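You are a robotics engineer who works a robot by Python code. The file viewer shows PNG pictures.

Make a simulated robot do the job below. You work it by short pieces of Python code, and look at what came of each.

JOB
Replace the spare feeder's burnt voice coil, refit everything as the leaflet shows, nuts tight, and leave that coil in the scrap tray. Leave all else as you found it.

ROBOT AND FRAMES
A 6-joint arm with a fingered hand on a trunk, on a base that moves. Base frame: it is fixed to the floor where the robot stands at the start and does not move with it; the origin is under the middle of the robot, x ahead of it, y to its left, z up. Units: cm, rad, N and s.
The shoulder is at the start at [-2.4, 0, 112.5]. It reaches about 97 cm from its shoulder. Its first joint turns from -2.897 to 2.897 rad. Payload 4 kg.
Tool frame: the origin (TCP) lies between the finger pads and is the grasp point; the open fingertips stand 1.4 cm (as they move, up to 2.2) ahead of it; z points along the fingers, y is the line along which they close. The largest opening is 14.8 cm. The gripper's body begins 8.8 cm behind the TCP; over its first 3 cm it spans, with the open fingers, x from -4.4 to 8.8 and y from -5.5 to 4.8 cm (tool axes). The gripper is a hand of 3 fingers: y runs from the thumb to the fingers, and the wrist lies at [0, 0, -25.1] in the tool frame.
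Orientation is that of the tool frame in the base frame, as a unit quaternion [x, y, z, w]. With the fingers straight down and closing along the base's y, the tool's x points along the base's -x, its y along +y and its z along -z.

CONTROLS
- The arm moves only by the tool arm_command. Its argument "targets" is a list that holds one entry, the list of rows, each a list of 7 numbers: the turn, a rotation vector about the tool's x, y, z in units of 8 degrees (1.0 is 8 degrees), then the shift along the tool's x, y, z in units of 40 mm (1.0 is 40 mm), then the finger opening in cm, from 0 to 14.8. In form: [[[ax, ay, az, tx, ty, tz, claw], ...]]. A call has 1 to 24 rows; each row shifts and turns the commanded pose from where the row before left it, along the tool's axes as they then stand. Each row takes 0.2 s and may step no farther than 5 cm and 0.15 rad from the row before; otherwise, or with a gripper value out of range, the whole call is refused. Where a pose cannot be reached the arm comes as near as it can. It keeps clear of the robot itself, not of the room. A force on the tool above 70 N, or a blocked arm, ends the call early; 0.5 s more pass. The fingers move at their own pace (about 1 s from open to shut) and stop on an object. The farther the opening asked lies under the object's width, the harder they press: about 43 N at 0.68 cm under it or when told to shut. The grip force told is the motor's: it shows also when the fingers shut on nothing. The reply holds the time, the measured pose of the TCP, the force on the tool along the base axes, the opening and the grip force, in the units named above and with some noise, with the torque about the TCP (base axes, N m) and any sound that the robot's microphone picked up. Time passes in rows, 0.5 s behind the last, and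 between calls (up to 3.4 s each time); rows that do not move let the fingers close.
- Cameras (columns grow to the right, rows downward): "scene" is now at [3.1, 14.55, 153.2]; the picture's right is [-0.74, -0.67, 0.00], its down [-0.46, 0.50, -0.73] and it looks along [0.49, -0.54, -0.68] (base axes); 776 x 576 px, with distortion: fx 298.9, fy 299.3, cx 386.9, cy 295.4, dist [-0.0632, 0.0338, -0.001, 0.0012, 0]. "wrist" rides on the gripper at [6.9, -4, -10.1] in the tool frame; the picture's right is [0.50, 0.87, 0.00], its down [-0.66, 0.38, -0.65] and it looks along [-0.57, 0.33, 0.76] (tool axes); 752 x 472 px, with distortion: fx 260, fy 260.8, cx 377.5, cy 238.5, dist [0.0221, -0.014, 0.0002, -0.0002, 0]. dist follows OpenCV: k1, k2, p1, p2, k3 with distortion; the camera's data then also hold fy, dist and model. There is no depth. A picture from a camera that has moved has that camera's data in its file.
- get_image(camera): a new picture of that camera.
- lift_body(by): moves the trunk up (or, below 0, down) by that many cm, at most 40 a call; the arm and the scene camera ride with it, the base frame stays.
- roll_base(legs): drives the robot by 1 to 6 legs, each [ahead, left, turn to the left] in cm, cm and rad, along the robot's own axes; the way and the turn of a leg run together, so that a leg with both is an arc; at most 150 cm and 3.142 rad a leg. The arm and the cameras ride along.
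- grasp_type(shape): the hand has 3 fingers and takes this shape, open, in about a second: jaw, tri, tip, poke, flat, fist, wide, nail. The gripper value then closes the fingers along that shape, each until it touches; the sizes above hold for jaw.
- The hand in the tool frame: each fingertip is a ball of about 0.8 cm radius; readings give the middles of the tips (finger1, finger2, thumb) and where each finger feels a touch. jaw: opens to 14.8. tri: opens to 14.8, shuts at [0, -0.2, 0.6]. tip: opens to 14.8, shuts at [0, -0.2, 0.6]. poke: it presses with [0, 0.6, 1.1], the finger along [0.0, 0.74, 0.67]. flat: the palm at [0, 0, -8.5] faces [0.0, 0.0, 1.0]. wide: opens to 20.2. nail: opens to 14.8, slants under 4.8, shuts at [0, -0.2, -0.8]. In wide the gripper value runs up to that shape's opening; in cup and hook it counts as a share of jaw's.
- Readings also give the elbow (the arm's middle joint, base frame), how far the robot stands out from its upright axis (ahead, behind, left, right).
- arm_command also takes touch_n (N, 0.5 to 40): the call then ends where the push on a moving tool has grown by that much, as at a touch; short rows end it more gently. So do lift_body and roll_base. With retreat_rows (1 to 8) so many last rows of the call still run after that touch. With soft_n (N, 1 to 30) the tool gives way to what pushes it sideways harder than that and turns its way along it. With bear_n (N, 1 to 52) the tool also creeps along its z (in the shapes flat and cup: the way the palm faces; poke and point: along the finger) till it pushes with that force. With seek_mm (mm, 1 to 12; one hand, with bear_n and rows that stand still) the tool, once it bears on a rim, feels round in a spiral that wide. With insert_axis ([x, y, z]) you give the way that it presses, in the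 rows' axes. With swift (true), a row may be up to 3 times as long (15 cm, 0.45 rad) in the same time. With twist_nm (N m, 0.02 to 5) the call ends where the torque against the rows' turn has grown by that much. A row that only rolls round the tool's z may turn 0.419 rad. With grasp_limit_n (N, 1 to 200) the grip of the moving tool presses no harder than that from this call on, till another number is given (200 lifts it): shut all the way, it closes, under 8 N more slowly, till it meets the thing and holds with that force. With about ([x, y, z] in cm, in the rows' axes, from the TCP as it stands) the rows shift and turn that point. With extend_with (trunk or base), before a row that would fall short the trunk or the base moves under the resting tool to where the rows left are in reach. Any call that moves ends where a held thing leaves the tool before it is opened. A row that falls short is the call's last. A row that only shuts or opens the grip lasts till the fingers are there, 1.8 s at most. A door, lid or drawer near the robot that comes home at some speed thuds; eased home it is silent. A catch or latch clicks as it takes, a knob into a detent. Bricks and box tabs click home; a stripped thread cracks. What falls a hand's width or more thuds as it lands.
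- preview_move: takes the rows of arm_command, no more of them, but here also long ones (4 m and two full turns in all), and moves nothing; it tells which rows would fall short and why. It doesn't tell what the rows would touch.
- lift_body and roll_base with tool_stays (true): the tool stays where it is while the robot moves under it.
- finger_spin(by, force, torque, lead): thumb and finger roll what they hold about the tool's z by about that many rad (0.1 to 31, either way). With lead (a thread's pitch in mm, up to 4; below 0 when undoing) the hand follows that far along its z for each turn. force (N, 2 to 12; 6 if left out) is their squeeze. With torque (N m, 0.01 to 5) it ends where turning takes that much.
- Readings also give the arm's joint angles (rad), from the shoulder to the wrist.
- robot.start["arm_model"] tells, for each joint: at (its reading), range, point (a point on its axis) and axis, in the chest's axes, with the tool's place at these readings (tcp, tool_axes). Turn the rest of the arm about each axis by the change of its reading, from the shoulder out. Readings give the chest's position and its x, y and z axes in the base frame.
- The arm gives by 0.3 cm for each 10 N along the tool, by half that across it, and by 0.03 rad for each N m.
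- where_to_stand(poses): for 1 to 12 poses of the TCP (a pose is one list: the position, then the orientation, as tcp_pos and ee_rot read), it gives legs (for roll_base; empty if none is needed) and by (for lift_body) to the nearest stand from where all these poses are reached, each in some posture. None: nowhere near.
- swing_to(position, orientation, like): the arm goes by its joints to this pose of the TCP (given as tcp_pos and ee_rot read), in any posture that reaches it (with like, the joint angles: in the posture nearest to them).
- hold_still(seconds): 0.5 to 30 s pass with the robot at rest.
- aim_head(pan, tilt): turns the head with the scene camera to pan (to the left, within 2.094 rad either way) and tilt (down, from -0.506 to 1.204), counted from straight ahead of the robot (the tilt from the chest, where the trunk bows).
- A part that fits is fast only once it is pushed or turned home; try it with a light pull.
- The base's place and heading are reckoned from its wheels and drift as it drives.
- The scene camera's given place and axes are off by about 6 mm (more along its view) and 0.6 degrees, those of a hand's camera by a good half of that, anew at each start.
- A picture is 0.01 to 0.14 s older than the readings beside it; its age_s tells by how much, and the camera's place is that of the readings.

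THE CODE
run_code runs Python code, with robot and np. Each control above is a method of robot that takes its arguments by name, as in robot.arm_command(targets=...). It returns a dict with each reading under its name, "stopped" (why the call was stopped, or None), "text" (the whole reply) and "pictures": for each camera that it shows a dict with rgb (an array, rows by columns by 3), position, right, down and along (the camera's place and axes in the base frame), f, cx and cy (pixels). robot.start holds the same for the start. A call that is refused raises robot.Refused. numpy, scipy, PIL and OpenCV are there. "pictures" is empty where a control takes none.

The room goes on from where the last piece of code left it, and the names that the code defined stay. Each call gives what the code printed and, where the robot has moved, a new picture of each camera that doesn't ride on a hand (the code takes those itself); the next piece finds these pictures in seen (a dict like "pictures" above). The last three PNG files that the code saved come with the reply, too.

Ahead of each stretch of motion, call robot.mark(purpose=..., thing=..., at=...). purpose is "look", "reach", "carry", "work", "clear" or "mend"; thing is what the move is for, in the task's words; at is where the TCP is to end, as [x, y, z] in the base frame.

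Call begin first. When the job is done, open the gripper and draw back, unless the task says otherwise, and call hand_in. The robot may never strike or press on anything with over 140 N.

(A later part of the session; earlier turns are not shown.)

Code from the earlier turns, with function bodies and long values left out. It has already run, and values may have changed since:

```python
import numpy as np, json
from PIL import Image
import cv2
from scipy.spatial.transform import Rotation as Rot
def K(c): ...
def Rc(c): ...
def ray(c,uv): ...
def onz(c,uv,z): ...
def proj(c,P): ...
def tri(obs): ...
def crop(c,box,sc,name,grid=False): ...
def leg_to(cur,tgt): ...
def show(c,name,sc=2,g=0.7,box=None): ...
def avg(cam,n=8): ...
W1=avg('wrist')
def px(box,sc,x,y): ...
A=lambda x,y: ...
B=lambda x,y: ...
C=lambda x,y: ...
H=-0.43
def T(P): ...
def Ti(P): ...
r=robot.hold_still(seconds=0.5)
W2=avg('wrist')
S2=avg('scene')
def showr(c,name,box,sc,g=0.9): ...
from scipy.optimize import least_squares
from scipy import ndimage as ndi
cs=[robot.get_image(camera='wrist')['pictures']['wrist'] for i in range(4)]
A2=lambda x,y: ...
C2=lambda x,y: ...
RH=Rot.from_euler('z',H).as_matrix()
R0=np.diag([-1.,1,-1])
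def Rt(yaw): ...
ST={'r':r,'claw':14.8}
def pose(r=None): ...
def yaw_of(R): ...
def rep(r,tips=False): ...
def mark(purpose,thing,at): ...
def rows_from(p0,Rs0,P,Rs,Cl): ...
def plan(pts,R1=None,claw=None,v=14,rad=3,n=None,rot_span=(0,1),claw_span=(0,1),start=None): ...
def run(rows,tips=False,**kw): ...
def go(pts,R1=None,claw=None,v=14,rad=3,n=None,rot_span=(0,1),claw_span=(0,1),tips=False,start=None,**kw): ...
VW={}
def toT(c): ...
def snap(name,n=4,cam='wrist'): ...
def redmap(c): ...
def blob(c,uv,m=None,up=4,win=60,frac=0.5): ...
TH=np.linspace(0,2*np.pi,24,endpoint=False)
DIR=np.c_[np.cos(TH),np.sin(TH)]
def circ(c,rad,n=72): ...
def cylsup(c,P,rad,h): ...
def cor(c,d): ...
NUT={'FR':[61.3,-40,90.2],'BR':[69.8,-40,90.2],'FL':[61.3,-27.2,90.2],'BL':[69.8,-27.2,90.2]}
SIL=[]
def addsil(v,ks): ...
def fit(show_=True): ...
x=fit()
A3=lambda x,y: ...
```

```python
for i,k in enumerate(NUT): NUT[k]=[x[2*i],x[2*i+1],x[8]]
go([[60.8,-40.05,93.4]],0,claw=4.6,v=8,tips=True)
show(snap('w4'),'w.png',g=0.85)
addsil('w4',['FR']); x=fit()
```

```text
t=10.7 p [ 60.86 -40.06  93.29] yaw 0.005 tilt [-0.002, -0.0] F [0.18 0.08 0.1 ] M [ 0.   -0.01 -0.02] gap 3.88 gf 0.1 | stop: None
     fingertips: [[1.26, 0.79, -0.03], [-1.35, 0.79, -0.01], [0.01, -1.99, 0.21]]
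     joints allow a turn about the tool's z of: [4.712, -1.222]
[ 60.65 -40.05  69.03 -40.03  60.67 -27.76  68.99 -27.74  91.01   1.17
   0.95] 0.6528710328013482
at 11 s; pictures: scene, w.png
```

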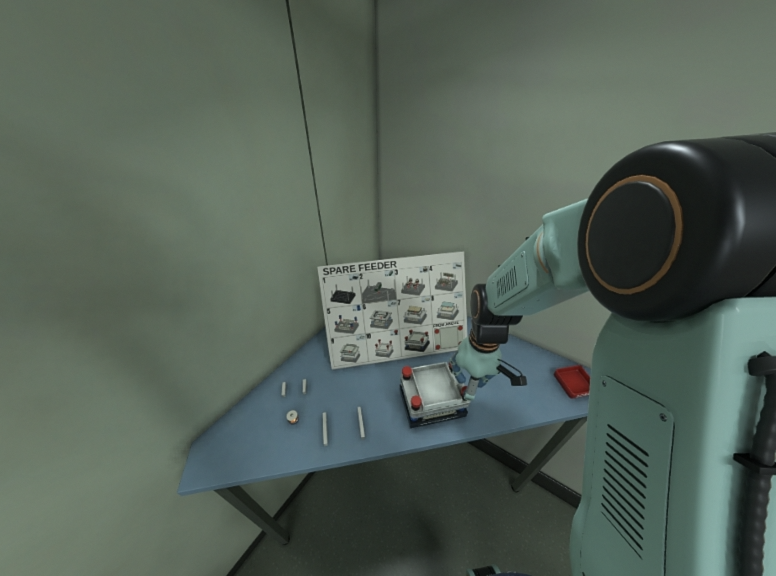

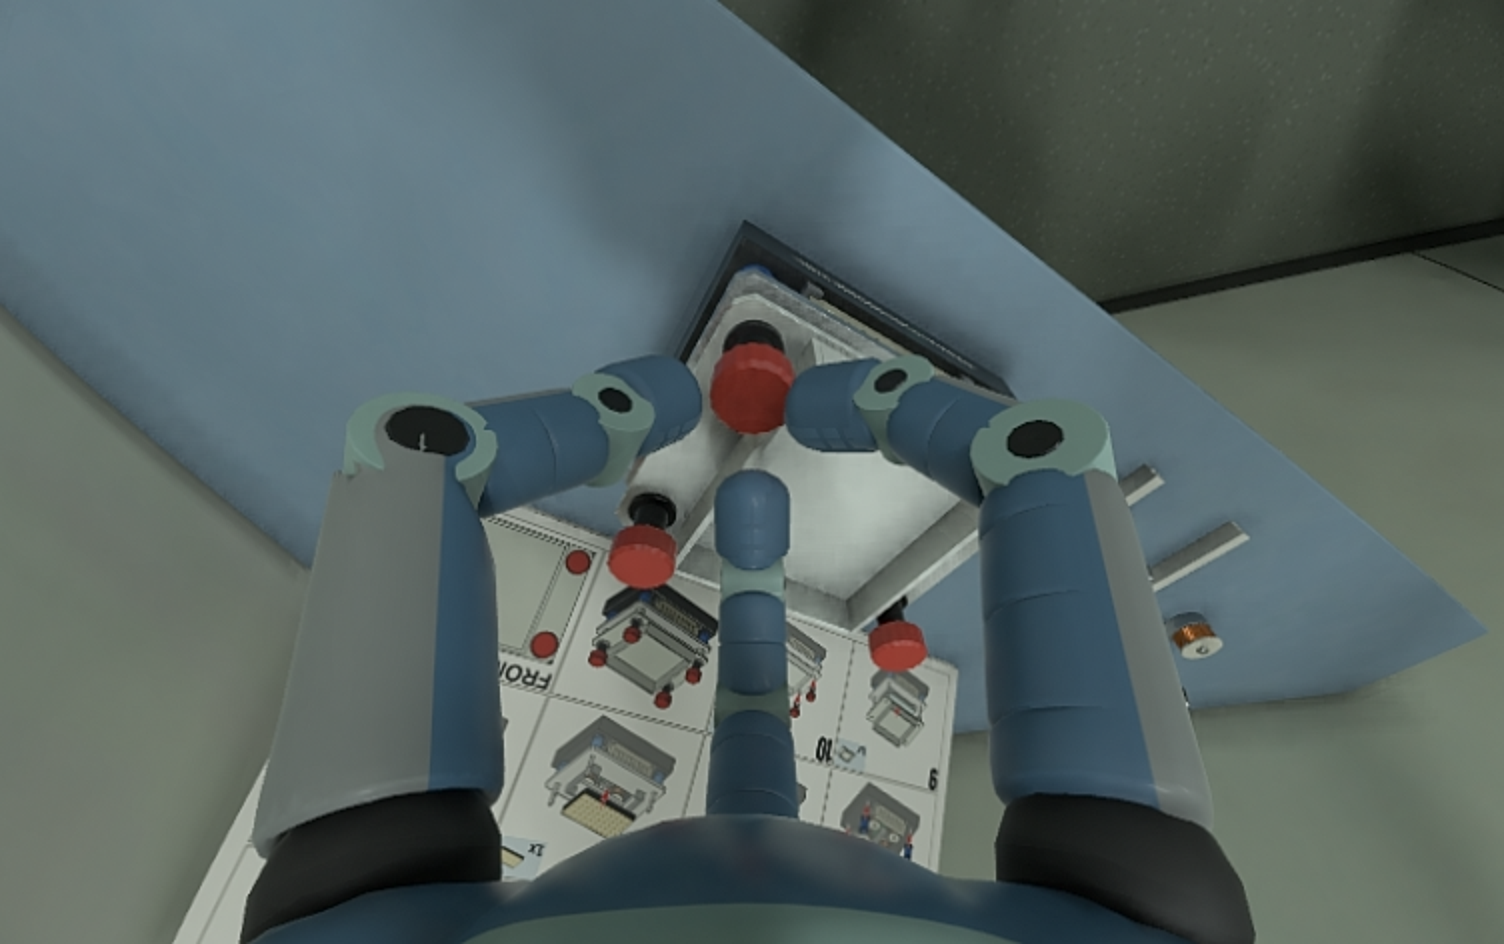

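```python
r=rep(robot.hold_still(seconds=0.5),True)
print(r['text'])
show(snap('w4b'),'w.png',sc=5,g=0.85,box=(250,100,530,340))
```

```text
t=11.3 p [ 60.85 -40.06  93.32] yaw 0.005 tilt [0.0, 0.0] F [0.59 0.38 0.1 ] M [-0.01  0.   -0.01] gap 4.7 gf 0.1 | stop: None
     mean force: [-0.08, -0.19, -0.23]
     fingertips: [[2.73, 1.53, 0.58], [-2.68, 1.54, 0.61], [0.02, -3.13, 0.62]]
time_s: 11.3
tcp_pos: [38.61, -61.78, 93.32]
ee_rot: [0.211, 0.978, 0.0, 0.0]
ft_force: [0.7, 0.1, 0.1]
mean force: [-0.08, -0.19, -0.23]
moment: [-0.01, 0.01, -0.01]
finger_gap: 4.7
grasp_force: 0.1
shape: tip
fingertips: [[2.73, 1.53, 0.58], [-2.68, 1.54, 0.61], [0.02, -3.13, 0.62]]
joint angles: [0.176, 0.305, 0.0, 2.107, 0.042, 0.599, -1.789]
elbow: [20.56, -48.33, 144.96]
trunk travel left (down, up): [-27.5, 4.2]
robot x, y, heading: [6.24, -38.83, -0.433]
stands out: [45.3, 27.8, 35.0, 26.0]
chest position: [1.52, -36.71, 112.88]
chest axes: [[0.8993, -0.4168, -0.1322], [0.4205, 0.9073, 0.0], [0.12, -0.0556, 0.9912]]
head pan, tilt: [-0.201, 0.719]
at 11 s; pictures: scene, w.png
```

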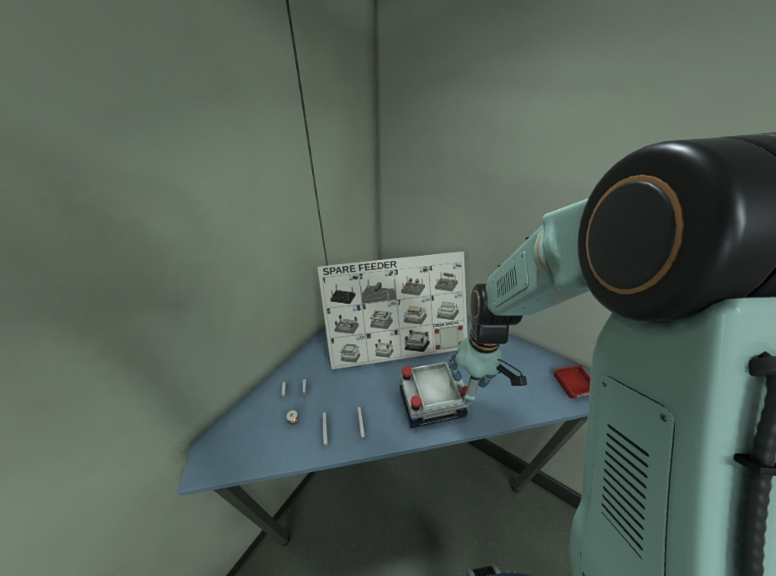

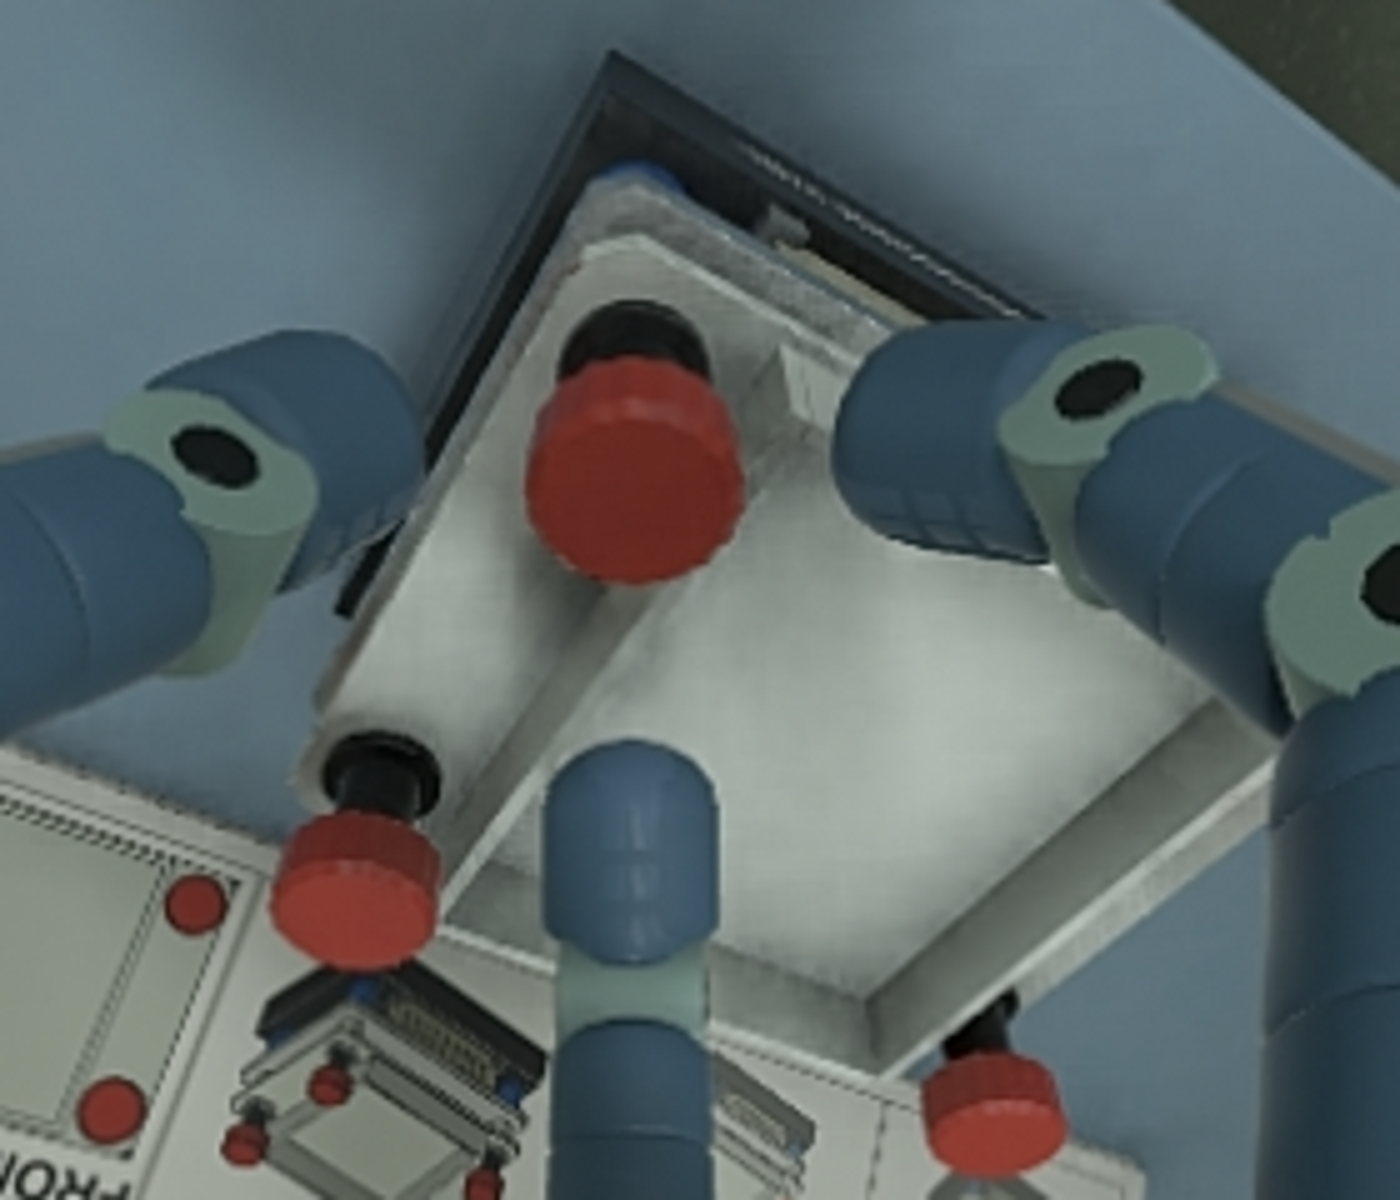

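```python
SIL[:]=[s for s in SIL if s[0]!='w4']; addsil('w4b',['FR','BR','BL'])
def gray(c): return cv2.cvtColor(np.clip(c['rgb'],0,255).astype(np.uint8),cv2.COLOR_RGB2GRAY)
def overlay(c,name,box,sc,lines=(),pts=(),g=0.85):
    a=c['rgb'][box[1]:box[3],box[0]:box[2]]
    im=(np.clip(a/255.,0,1)**g*255).astype(np.uint8)
    im=np.array(Image.fromarray(im).resize((int(a.shape[1]*sc),int(a.shape[0]*sc)),Image.BICUBIC))
    f=lambda P:(proj(c,P)+0.5-np.array(box[:2]))*sc-0.5
    for L in lines:
        L=np.array(L,float); L=np.concatenate([np.linspace(L[i],L[i+1],8 if len(L)<20 else 2) for i in range(len(L)-1)])
        cv2.polylines(im,[np.round(f(L)*8).astype(np.int32)],False,(255,255,0),1,cv2.LINE_AA,3)
    for P in pts:
        u=f(P)[0]; cv2.drawMarker(im,(int(round(u[0])),int(round(u[1]))),(255,0,255),cv2.MARKER_CROSS,12,1)
    Image.fromarray(im).save(name)
def ball(c,P,rad):
    d=np.array(P)-c['position']; d/=np.linalg.norm(d); a=np.cross(d,[0,0,1.]); a/=np.linalg.norm(a); b=np.cross(d,a)
    t=np.linspace(0,2*np.pi,40); return np.array(P)+rad*(np.outer(np.cos(t),a)+np.outer(np.sin(t),b))
def tips(r):
    p,R=pose(r); return p+np.array(r['fingertips'])@R.T
c=VW['w4b']; overlay(c,'a.png',(280,130,480,320),7,[ball(c,P,0.8) for P in tips(c['r'])])
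c=VW['w2']; overlay(c,'b.png',(120,80,640,350),3,[ball(c,P,0.8) for P in tips(c['r'])])
# free hand-eye rotation
def fit2():
    ks=list(NUT)
    def f(x):
        d=np.r_[x[11:14],0,0,0]; out=[]; cc={v:cor(VW[v],d) for v in {s[0] for s in SIL}}
        for v,k,s in SIL:
            i=ks.index(k); out.append(cylsup(cc[v],[x[2*i],x[2*i+1],x[8]],x[9],x[10])-s)
        return np.r_[np.concatenate(out),x[11:14]/0.006*1.0]
    x=least_squares(f,np.r_[np.ravel([NUT[k][:2] for k in ks]),90.2,1.2,0.9,0,0,0]); print(x.x[:11],np.degrees(x.x[11:]),np.sqrt(np.mean(x.fun**2)))
    return x.x
x=fit(); x2=fit2()
for v in('w2','w3','w4','w4b'):
    c=VW[v]; p,R=pose(c['r']); print(v,R.T@(c['position']-p),(R.T@Rc(c)).T.round(4).tolist())
```

```text
[ 60.61 -40.05  68.95 -40.02  60.64 -27.82  68.89 -27.77  91.11   1.17
   0.94] 0.628871452299155
[ 60.46 -39.99  68.72 -39.99  60.46 -27.7   68.75 -27.75  91.08   1.17
   0.92] [0.3  0.29 0.43] 0.4786504863386168
w2 [  6.92  -4.07 -10.01] [[0.4989, 0.8666, -0.0004], [-0.6567, 0.3778, -0.6526], [-0.5654, 0.3259, 0.7576]]
w3 [ 6.95 -3.89 -9.96] [[0.4986, 0.8669, -0.001], [-0.6574, 0.3773, -0.6523], [-0.5651, 0.3259, 0.758]]
w4 [  7.08  -3.84 -10.14] [[0.5, 0.866, -0.0005], [-0.6541, 0.3773, -0.6555], [-0.5676, 0.3282, 0.7552]]
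w4b [  7.06  -3.83 -10.15] [[0.5, 0.866, -0.0008], [-0.6552, 0.3778, -0.6542], [-0.5663, 0.3277, 0.7563]]
at 11 s; pictures: a.png, b.png
```

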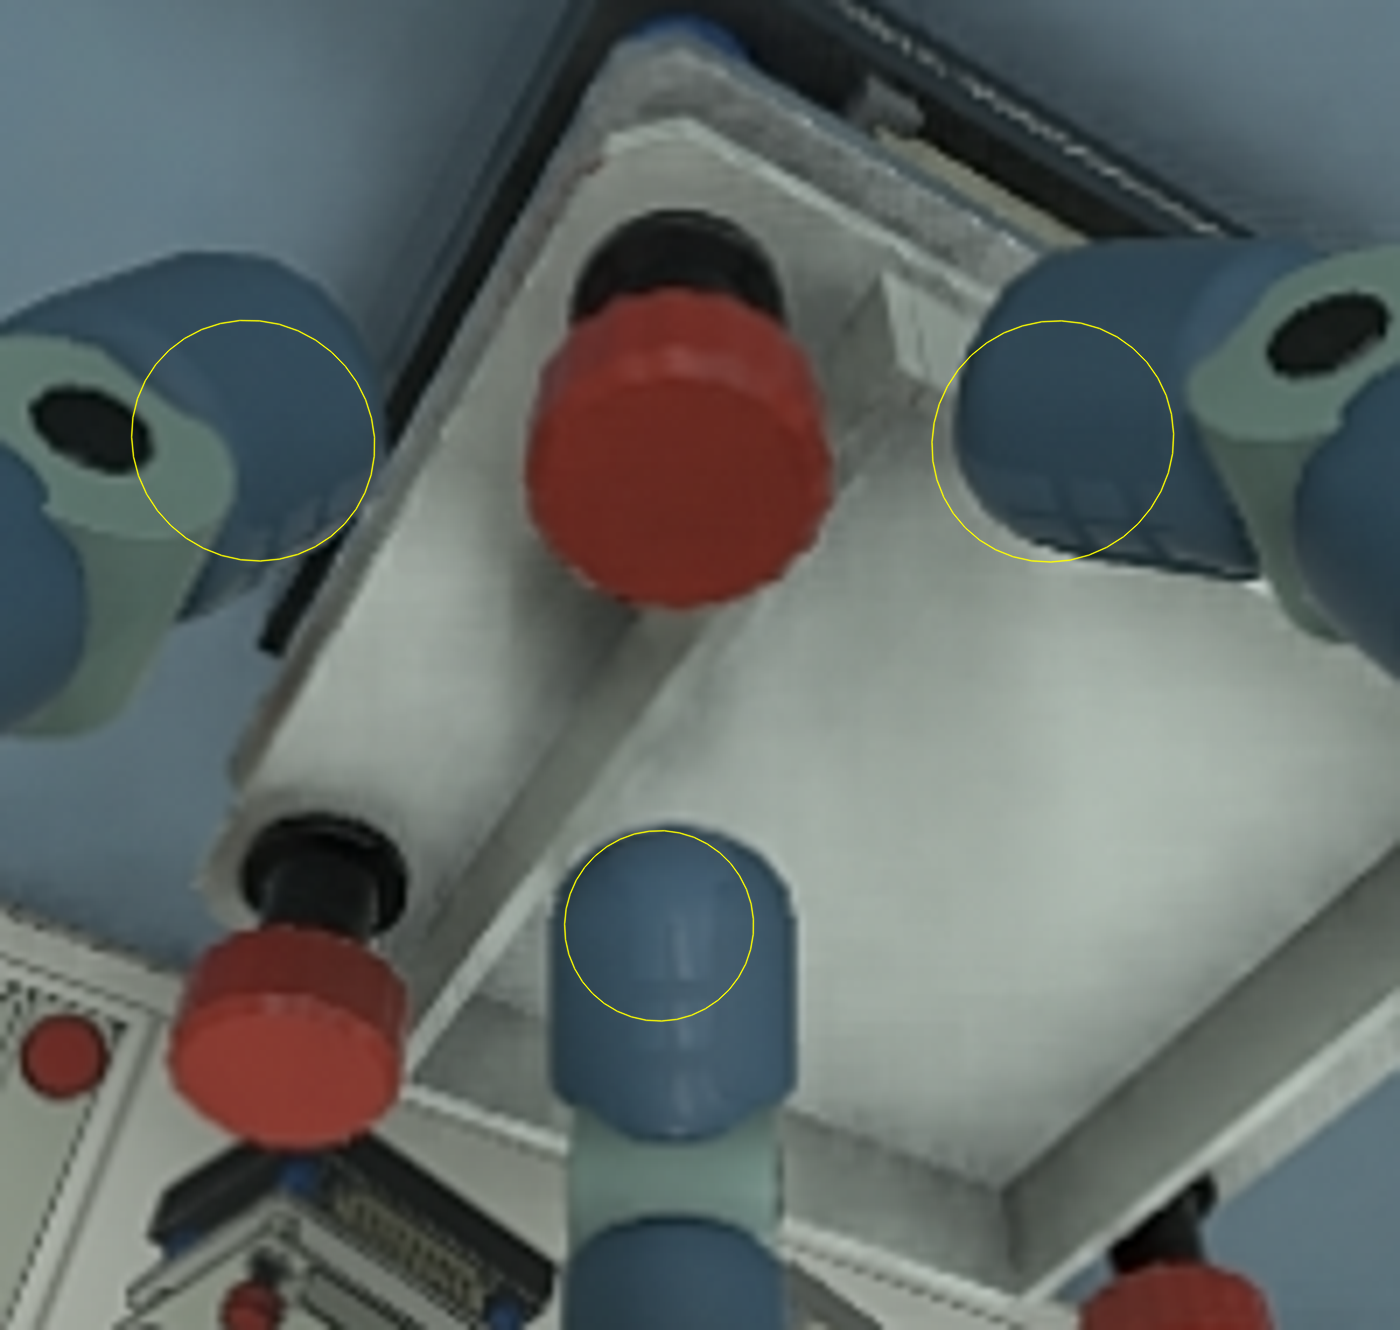

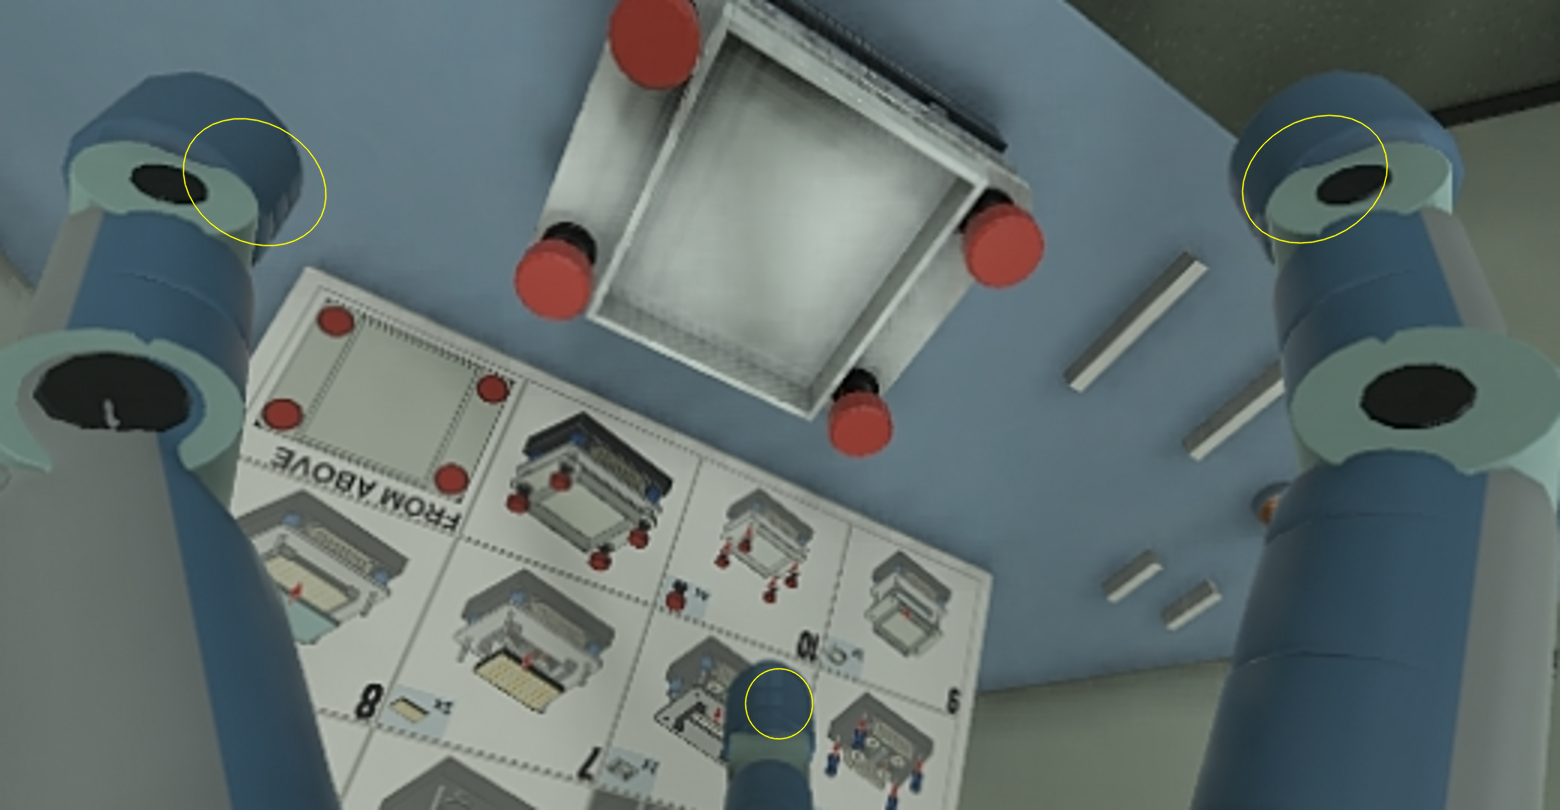

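```python
MR=np.array([[0.5,0.866,0],[-0.6553,0.3783,-0.6539],[-0.5663,0.3269,0.7566]]).T
U,_,Vt=np.linalg.svd(MR); MR=U@Vt; MP=np.array([6.93,-4.0,-10.1])
def cpose(c):
    U,_,Vt=np.linalg.svd(Rc(c)); R=U@Vt@MR.T; return c['position']-R@MP,R
AM=robot.start['arm_model']
def fk(r):
    q=np.array(r['joint angles'])-np.array(AM['at']); p=np.array(AM['tcp'],float); R=np.array(AM['tool_axes'],float).T
    for i in range(6,-1,-1):
        a=np.array(AM['axis'][i],float)
        if np.linalg.norm(a)<.5: continue
        Q=Rot.from_rotvec(a/np.linalg.norm(a)*q[i]).as_matrix(); o=np.array(AM['point'][i]); p=o+Q@(p-o); R=Q@R
    Cx=np.array(r['chest axes']).T
    return RH.T@(np.array(r['chest position'])+Cx@p),RH.T@Cx@R
np.set_printoptions(precision=3,suppress=True)
for v in('w2','w3','w4','w4b'):
    c=VW[v]; p,R=pose(c['r']); pc,Rq=cpose(c); pf,Rf=fk(c['r'])
    print(v,'read',p,'%.4f'%yaw_of(R),'| cam',pc,'%.4f'%yaw_of(Rq),Rq[:2,2],'| fk',pf,'%.4f'%yaw_of(Rf),c['r']['robot x, y, heading'])
print('commanded',np.array([-0.45,-3.8,-6.26]),np.array([-0.49,-0.44,-5.13]))
```

```text
w2 read [ 61.753 -35.697 104.76 ] -0.0032 | cam [ 61.751 -35.781 104.657] -0.0044 [-0.002 -0.   ] | fk [ 61.794 -35.896 104.7  ] -0.0055 [6.24, -38.83, -0.433]
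w3 read [ 61.29  -39.606  98.53 ] -0.0032 | cam [ 61.253 -39.505  98.373] -0.0049 [-0.002 -0.   ] | fk [ 61.366 -39.726  98.472] -0.0017 [6.24, -38.83, -0.433]
w4 read [ 60.859 -40.056  93.29 ] 0.0050 | cam [ 60.726 -39.876  93.353] 0.0051 [-0.     0.001] | fk [ 60.861 -40.033  93.265] 0.0050 [6.24, -38.83, -0.433]
w4b read [ 60.849 -40.061  93.32 ] 0.0050 | cam [ 60.72  -39.882  93.374] 0.0051 [-0.     0.001] | fk [ 60.899 -40.038  93.354] 0.0050 [6.24, -38.83, -0.433]
commanded [-0.45 -3.8  -6.26] [-0.49 -0.44 -5.13]
at 11 s; pictures: none, as the robot has not moved
```

```python
np.set_printoptions(precision=2,suppress=True)
def rel(d,claw=None,n=None,v=6,dyaw=0,**kw):
    p,R=pose(); return go([p+np.array(d,float)],Rot.from_euler('z',dyaw).as_matrix()@R,claw,v=v,n=n,**kw)
def still(claw,n=1): return [[0.,0,0,0,0,0,float(claw)]]*n
mark('reach','front right nut',[60.8,-40.1,91.15])
rel([-0.06,-0.03,-2.15],n=4,touch_n=4,tips=True)
if not ST['r']['stopped']:
    r=run(still(1.6,3),tips=True,grasp_limit_n=6)
show(snap('w5'),'w.png',sc=5,g=0.85,box=(250,100,530,340))
```

```text
t=12.6 p [ 60.84 -39.99  91.2 ] yaw 0.005 tilt [-0.002, -0.0] F [ 0.4  -0.15 -0.2 ] M [ 0.02 -0.01  0.05] gap 4.7 gf 0.0 | stop: None
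     fingertips: [[2.73, 1.53, 0.58], [-2.68, 1.54, 0.61], [0.02, -3.13, 0.62]]
     joints allow a turn about the tool's z of: [4.712, -1.222]
t=14.0 p [ 60.81 -39.98  91.17] yaw 0.005 tilt [0.0, 0.0] F [2.98 2.14 0.4 ] M [ 0.04 -0.01  0.02] gap 2.43 gf 6.6 | stop: None
     mean force: [1.4, 0.61, -0.04]
     fingertips: [[1.57, 0.92, 0.57], [-1.76, 0.99, 0.57], [-0.01, -1.87, 0.52]]
     touch: [[1.06, 0.57, 0.48], [-1.22, 0.69, 0.59], [-0.1, -1.16, 0.5]]
     joints allow a turn about the tool's z of: [4.712, -1.222]
at 14 s; pictures: scene, w.png
```

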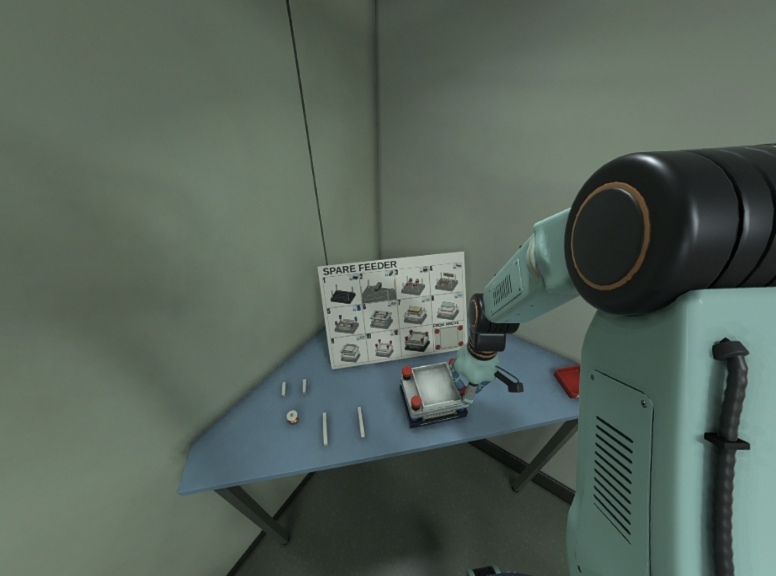

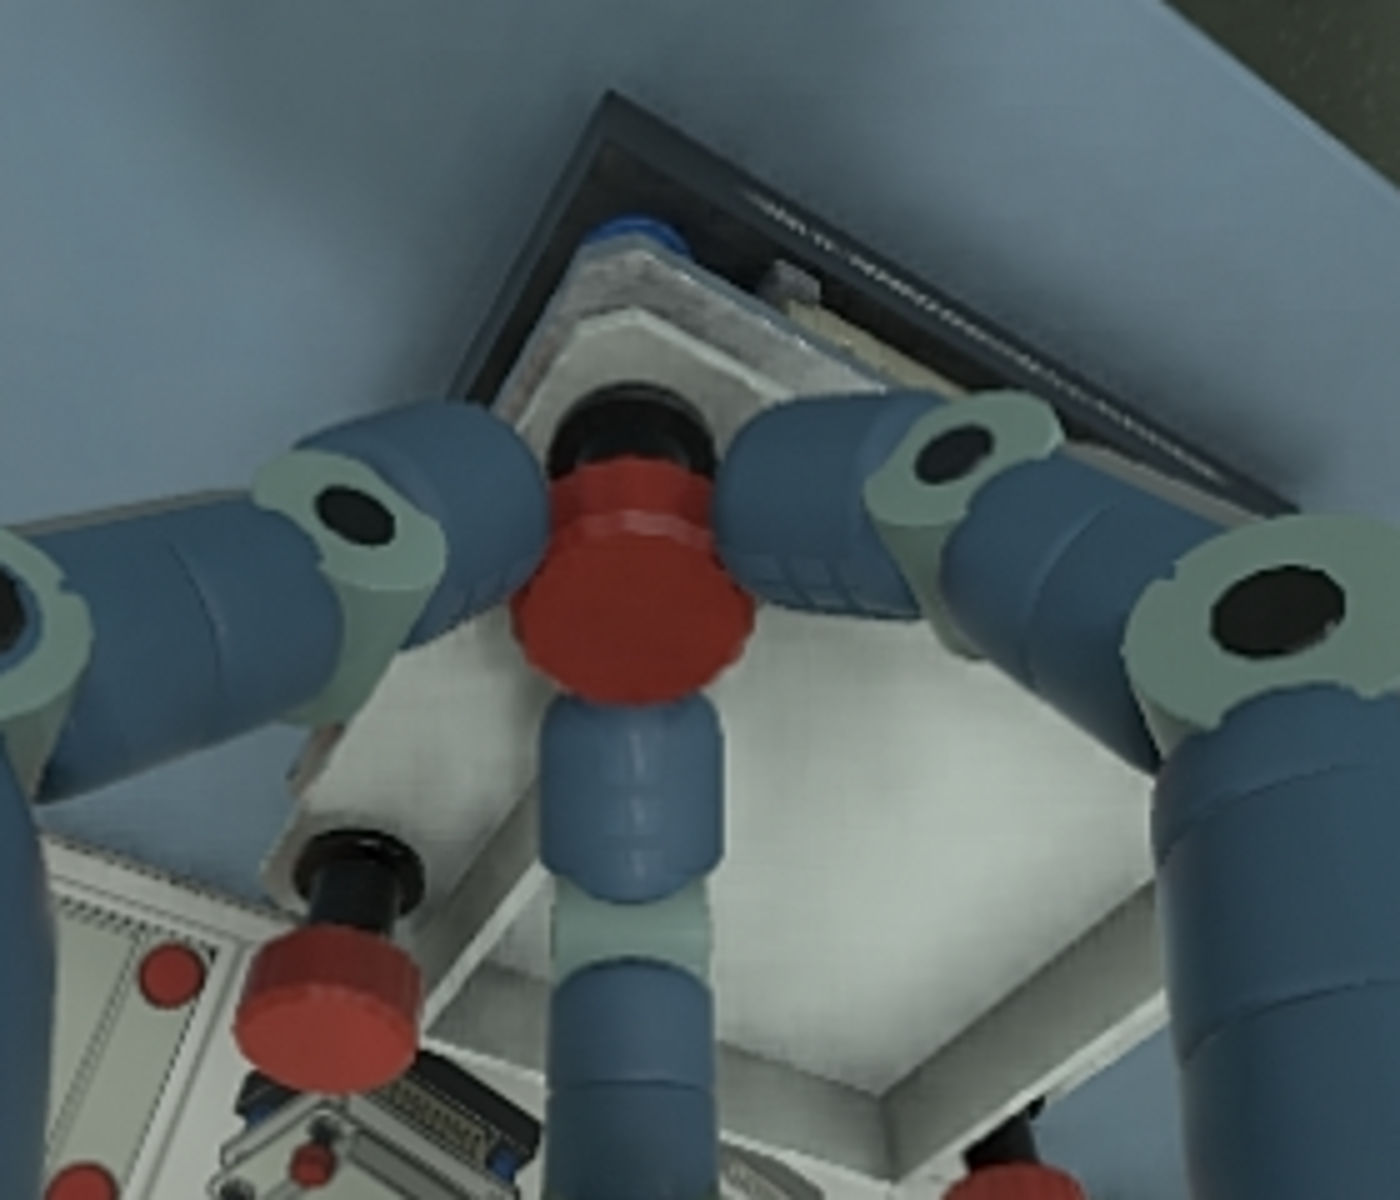

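```python
def tipc(r):
    t=np.array(r['fingertips'])[:,:2]
    x=least_squares(lambda x:np.linalg.norm(t-x[:2],axis=1)-x[2],[0,0,2]).x; return x
mark('work','front right nut',[60.93,-39.95,91.3])
ST['claw']=2.4
rel([0.13,0.05,0],claw=2.4,n=2,tips=True,grasp_limit_n=200)
snap('w5b')
r=rep(robot.finger_spin(by=-6.28,force=10,lead=-1.0),True)
show(snap('w6'),'w.png',sc=5,g=0.85,box=(250,100,530,340))
```

```text
t=14.7 p [ 60.88 -39.98  91.2 ] yaw 0.003 tilt [-0.002, -0.0] F [-1.65  0.23  1.1 ] M [-0.01 -0.   -0.01] gap 2.35 gf 0.1 | stop: None
     fingertips: [[1.65, 0.94, 0.69], [-1.76, 0.99, 0.57], [-0.01, -1.87, 0.52]]
     touch: [[1.15, 0.55, 0.55], [-1.21, 0.69, 0.56], [0.08, -1.16, 0.48]]
     joints allow a turn about the tool's z of: [4.712, -1.222]
t=44.9 p [ 60.88 -39.75  91.22] yaw -0.003 tilt [-0.007, 0.003] F [-0.31 -0.03 -0.1 ] M [ 0.02 -0.01  0.01] gap 3.4 gf 0.0 | stop: None
     mean force: [0.2, 0.15, -0.22]
     fingertips: [[2.08, 1.17, 0.68], [-2.23, 1.13, 0.62], [-0.05, -2.41, 0.57]]
     fingers rolled: -6.283
     strokes: 3
at 45 s; pictures: scene, w.png
```

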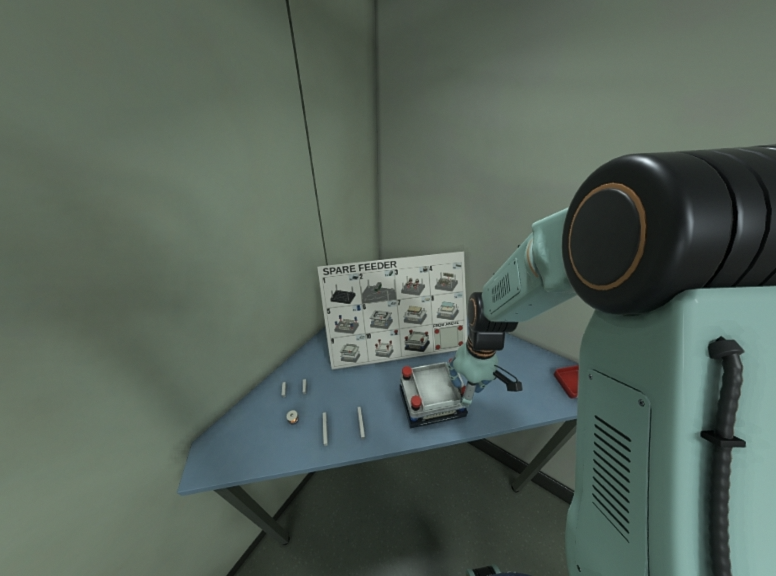

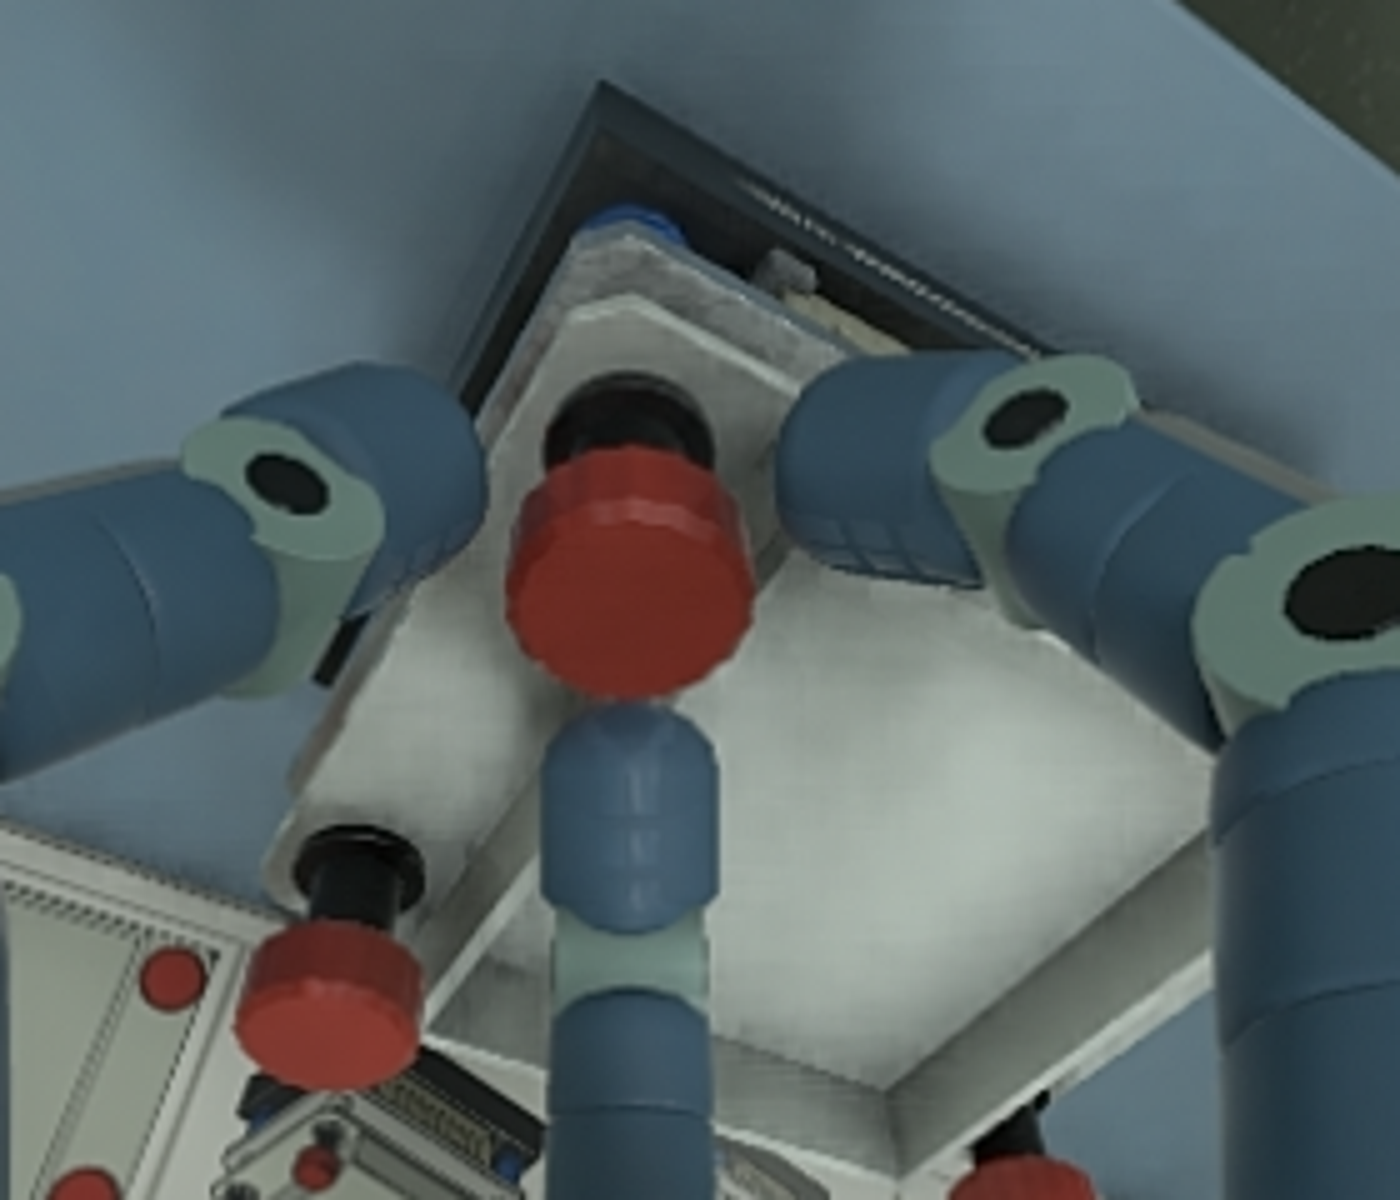

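```python
def track(ca,cb,pts,w=7):
    ga,gb=gray(ca),gray(cb); out=[]
    p0=np.array(pts,np.float32)[:,None]
    ga=cv2.normalize(ga,None,0,255,cv2.NORM_MINMAX); gb=np.clip(gb.astype(float)*ga.mean()/gb.mean(),0,255).astype(np.uint8)
    p1,st,e=cv2.calcOpticalFlowPyrLK(ga,gb,p0,None,winSize=(2*w+1,2*w+1),maxLevel=1,criteria=(3,50,0.001))
    return p1[:,0]-p0[:,0]
Z=lambda x,y:px((250,100),5,x,y)
pts={'basecorner':Z(610,92),'platcorner':Z(635,248),'traycorner':Z(630,310),'flange':Z(632,385),'knoblow':Z(632,458),'knobtop':Z(632,530),'BRflange':Z(360,835),'trayBL':Z(885,1095)}
d=track(VW['w5b'],VW['w6'],list(pts.values()),4)
for k,v in zip(pts,d): print(k,v)
a=[VW[v]['rgb'][140:260,330:425] for v in('w5b','w6')]
Image.fromarray((np.clip(np.hstack(a)/255,0,1)**0.55*255).astype(np.uint8)).resize((1520,960),Image.BICUBIC).save('a.png')
print(ST['r']['text'])
```

```text
basecorner [-1.94 -1.3 ]
platcorner [-1.02 -1.73]
traycorner [-1.52 -1.55]
flange [-1.19 -1.17]
knoblow [-0.01 -1.2 ]
knobtop [-0.79 -0.97]
BRflange [-0.25 -0.08]
trayBL [ 0.63 -0.59]
time_s: 44.9
tcp_pos: [38.77, -61.51, 91.22]
ee_rot: [0.215, 0.977, 0.002, -0.003]
ft_force: [-0.3, 0.1, -0.1]
mean force: [0.2, 0.15, -0.22]
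moment: [0.01, -0.02, 0.01]
finger_gap: 3.4
grasp_force: 0.0
shape: tip
fingertips: [[2.08, 1.17, 0.68], [-2.23, 1.13, 0.62], [-0.05, -2.41, 0.57]]
joint angles: [0.173, 0.358, 0.0, 2.107, 0.045, 0.555, -1.782]
elbow: [21.74, -49.49, 143.77]
trunk travel left (down, up): [-27.5, 4.2]
robot x, y, heading: [6.24, -38.83, -0.433]
stands out: [45.1, 27.8, 35.0, 26.0]
chest position: [1.52, -36.71, 112.88]
chest axes: [[0.8993, -0.4168, -0.1322], [0.4205, 0.9073, 0.0], [0.12, -0.0556, 0.9912]]
head pan, tilt: [-0.201, 0.719]
fingers rolled: -6.283
strokes: 3
at 45 s; pictures: a.png
```

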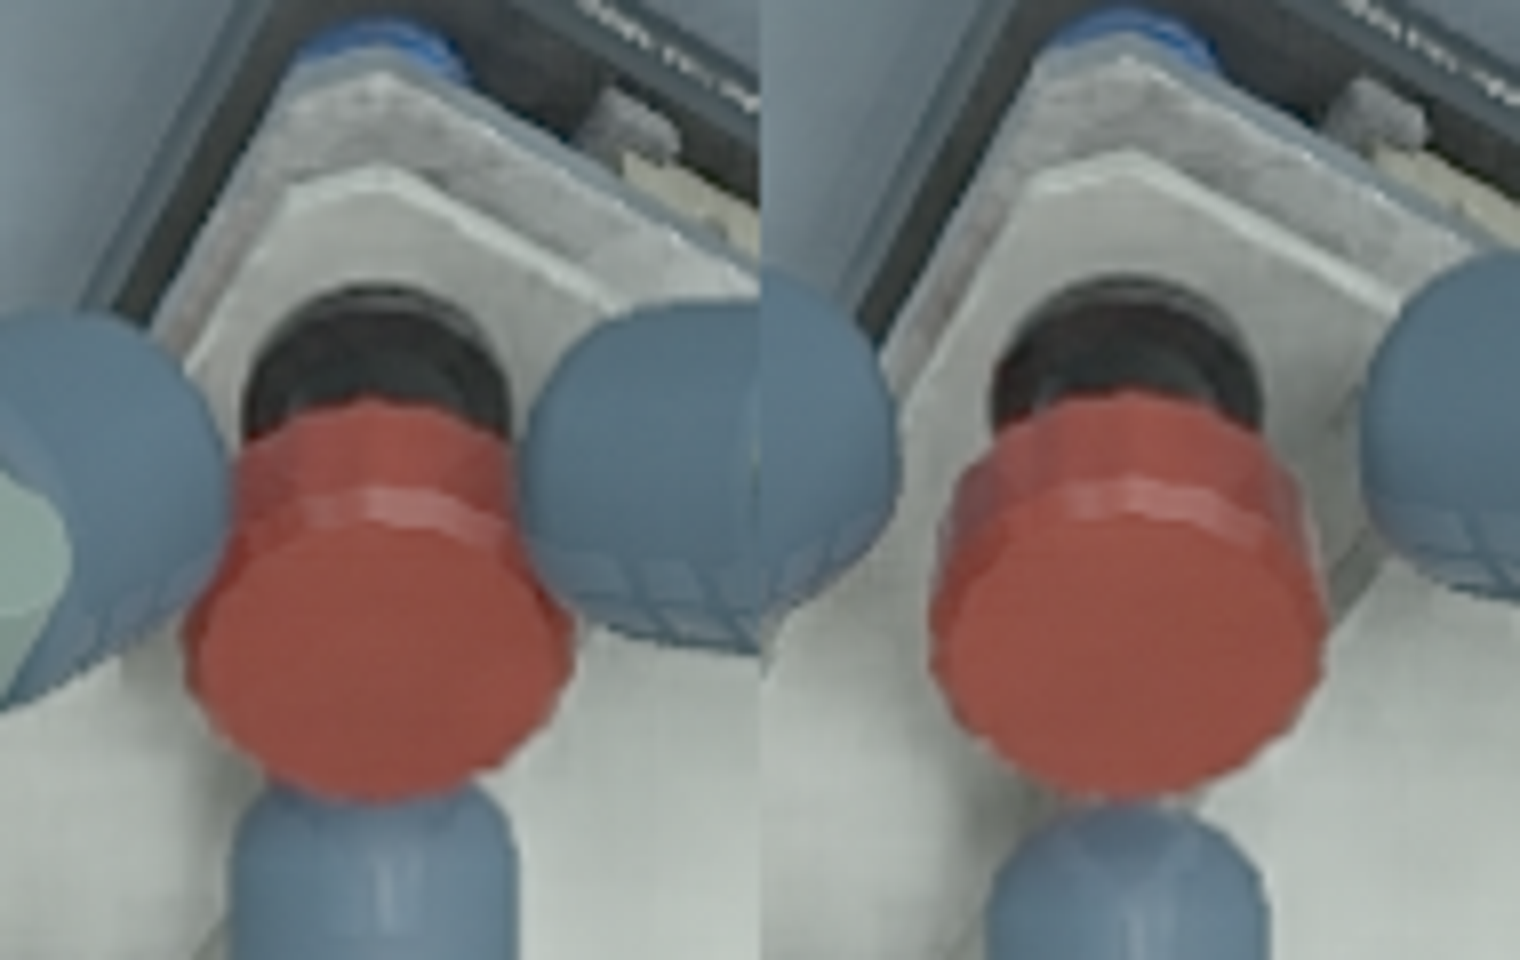

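```python
import time; t0=time.time()
r=rep(robot.finger_spin(by=-31,force=8,lead=-0.8),True)
print(time.time()-t0)
show(snap('w7'),'w.png',sc=5,g=0.7,box=(250,100,530,340))
```

```text
t=115.2 p [ 61.   -39.76  91.43] yaw 0.870 tilt [-0.009, -0.002] F [1.55 0.71 0.1 ] M [ 0.01  0.   -0.03] gap 3.18 gf 0.1 | stop: None
     mean force: [0.11, 0.26, -0.35]
     fingertips: [[1.97, 1.25, 0.61], [-1.98, 1.25, 0.58], [0.0, -2.31, 0.6]]
     fingers rolled: -16.581
     strokes: 6
73.70663499832153
at 115 s; pictures: scene, w.png
```

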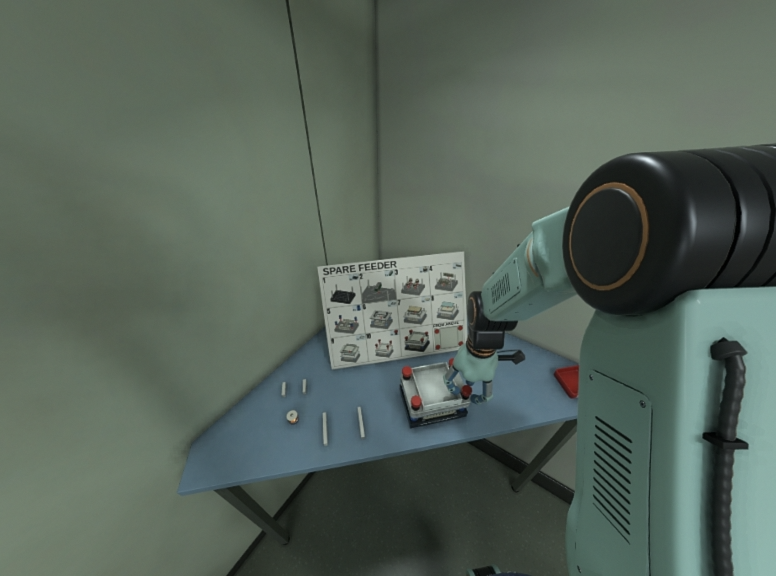

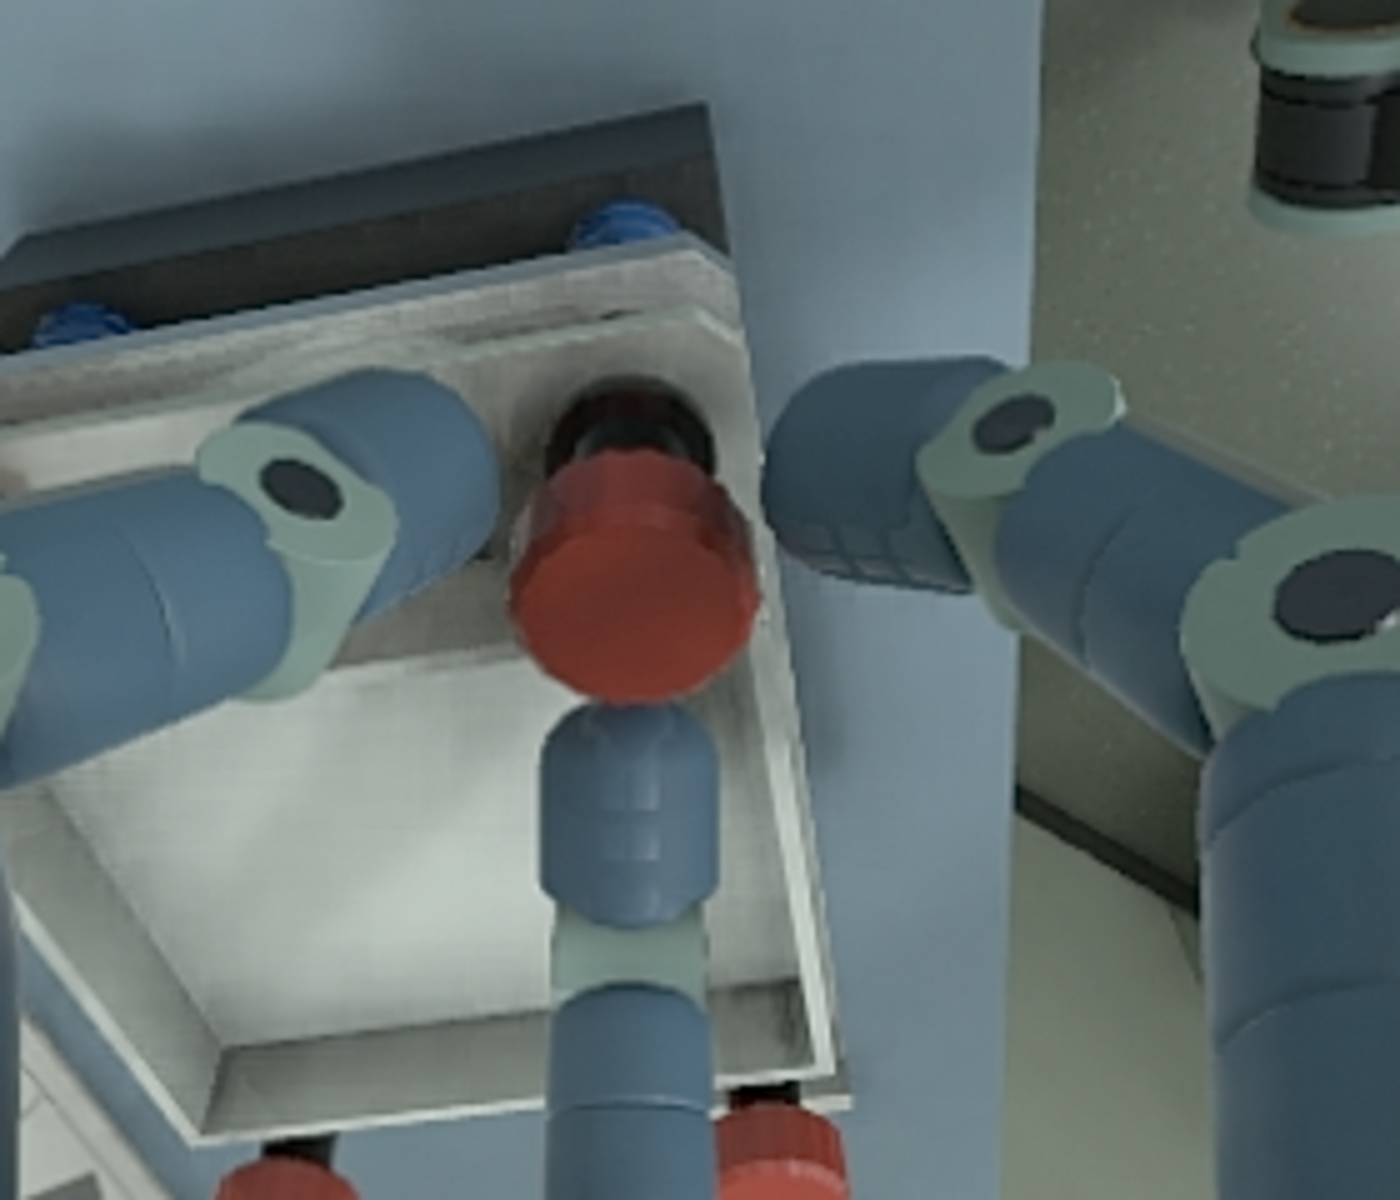

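```python
r=rep(robot.finger_spin(by=-31,force=8,lead=-0.8),True)
show(snap('w8'),'w.png',sc=4,g=0.7,box=(250,100,530,340))
```

```text
t=132.3 p [ 60.92 -39.82  92.03] yaw 0.874 tilt [-0.006, -0.002] F [-0.36  0.06 -0.6 ] M [-0.02  0.01  0.  ] gap 2.24 gf 8.4 | stop: it has come off its thread and is still held
     fingertips: [[1.65, 0.82, 0.59], [-1.6, 0.91, 0.52], [-0.01, -1.78, 0.49]]
     touch: [[0.92, 0.58, 0.58], [-1.08, 0.69, 0.46], [-0.02, -1.25, 0.5]]
     fingers rolled: -3.142
     strokes: 2
     stopped: it has come off its thread and is still held
at 132 s; pictures: scene, w.png
```

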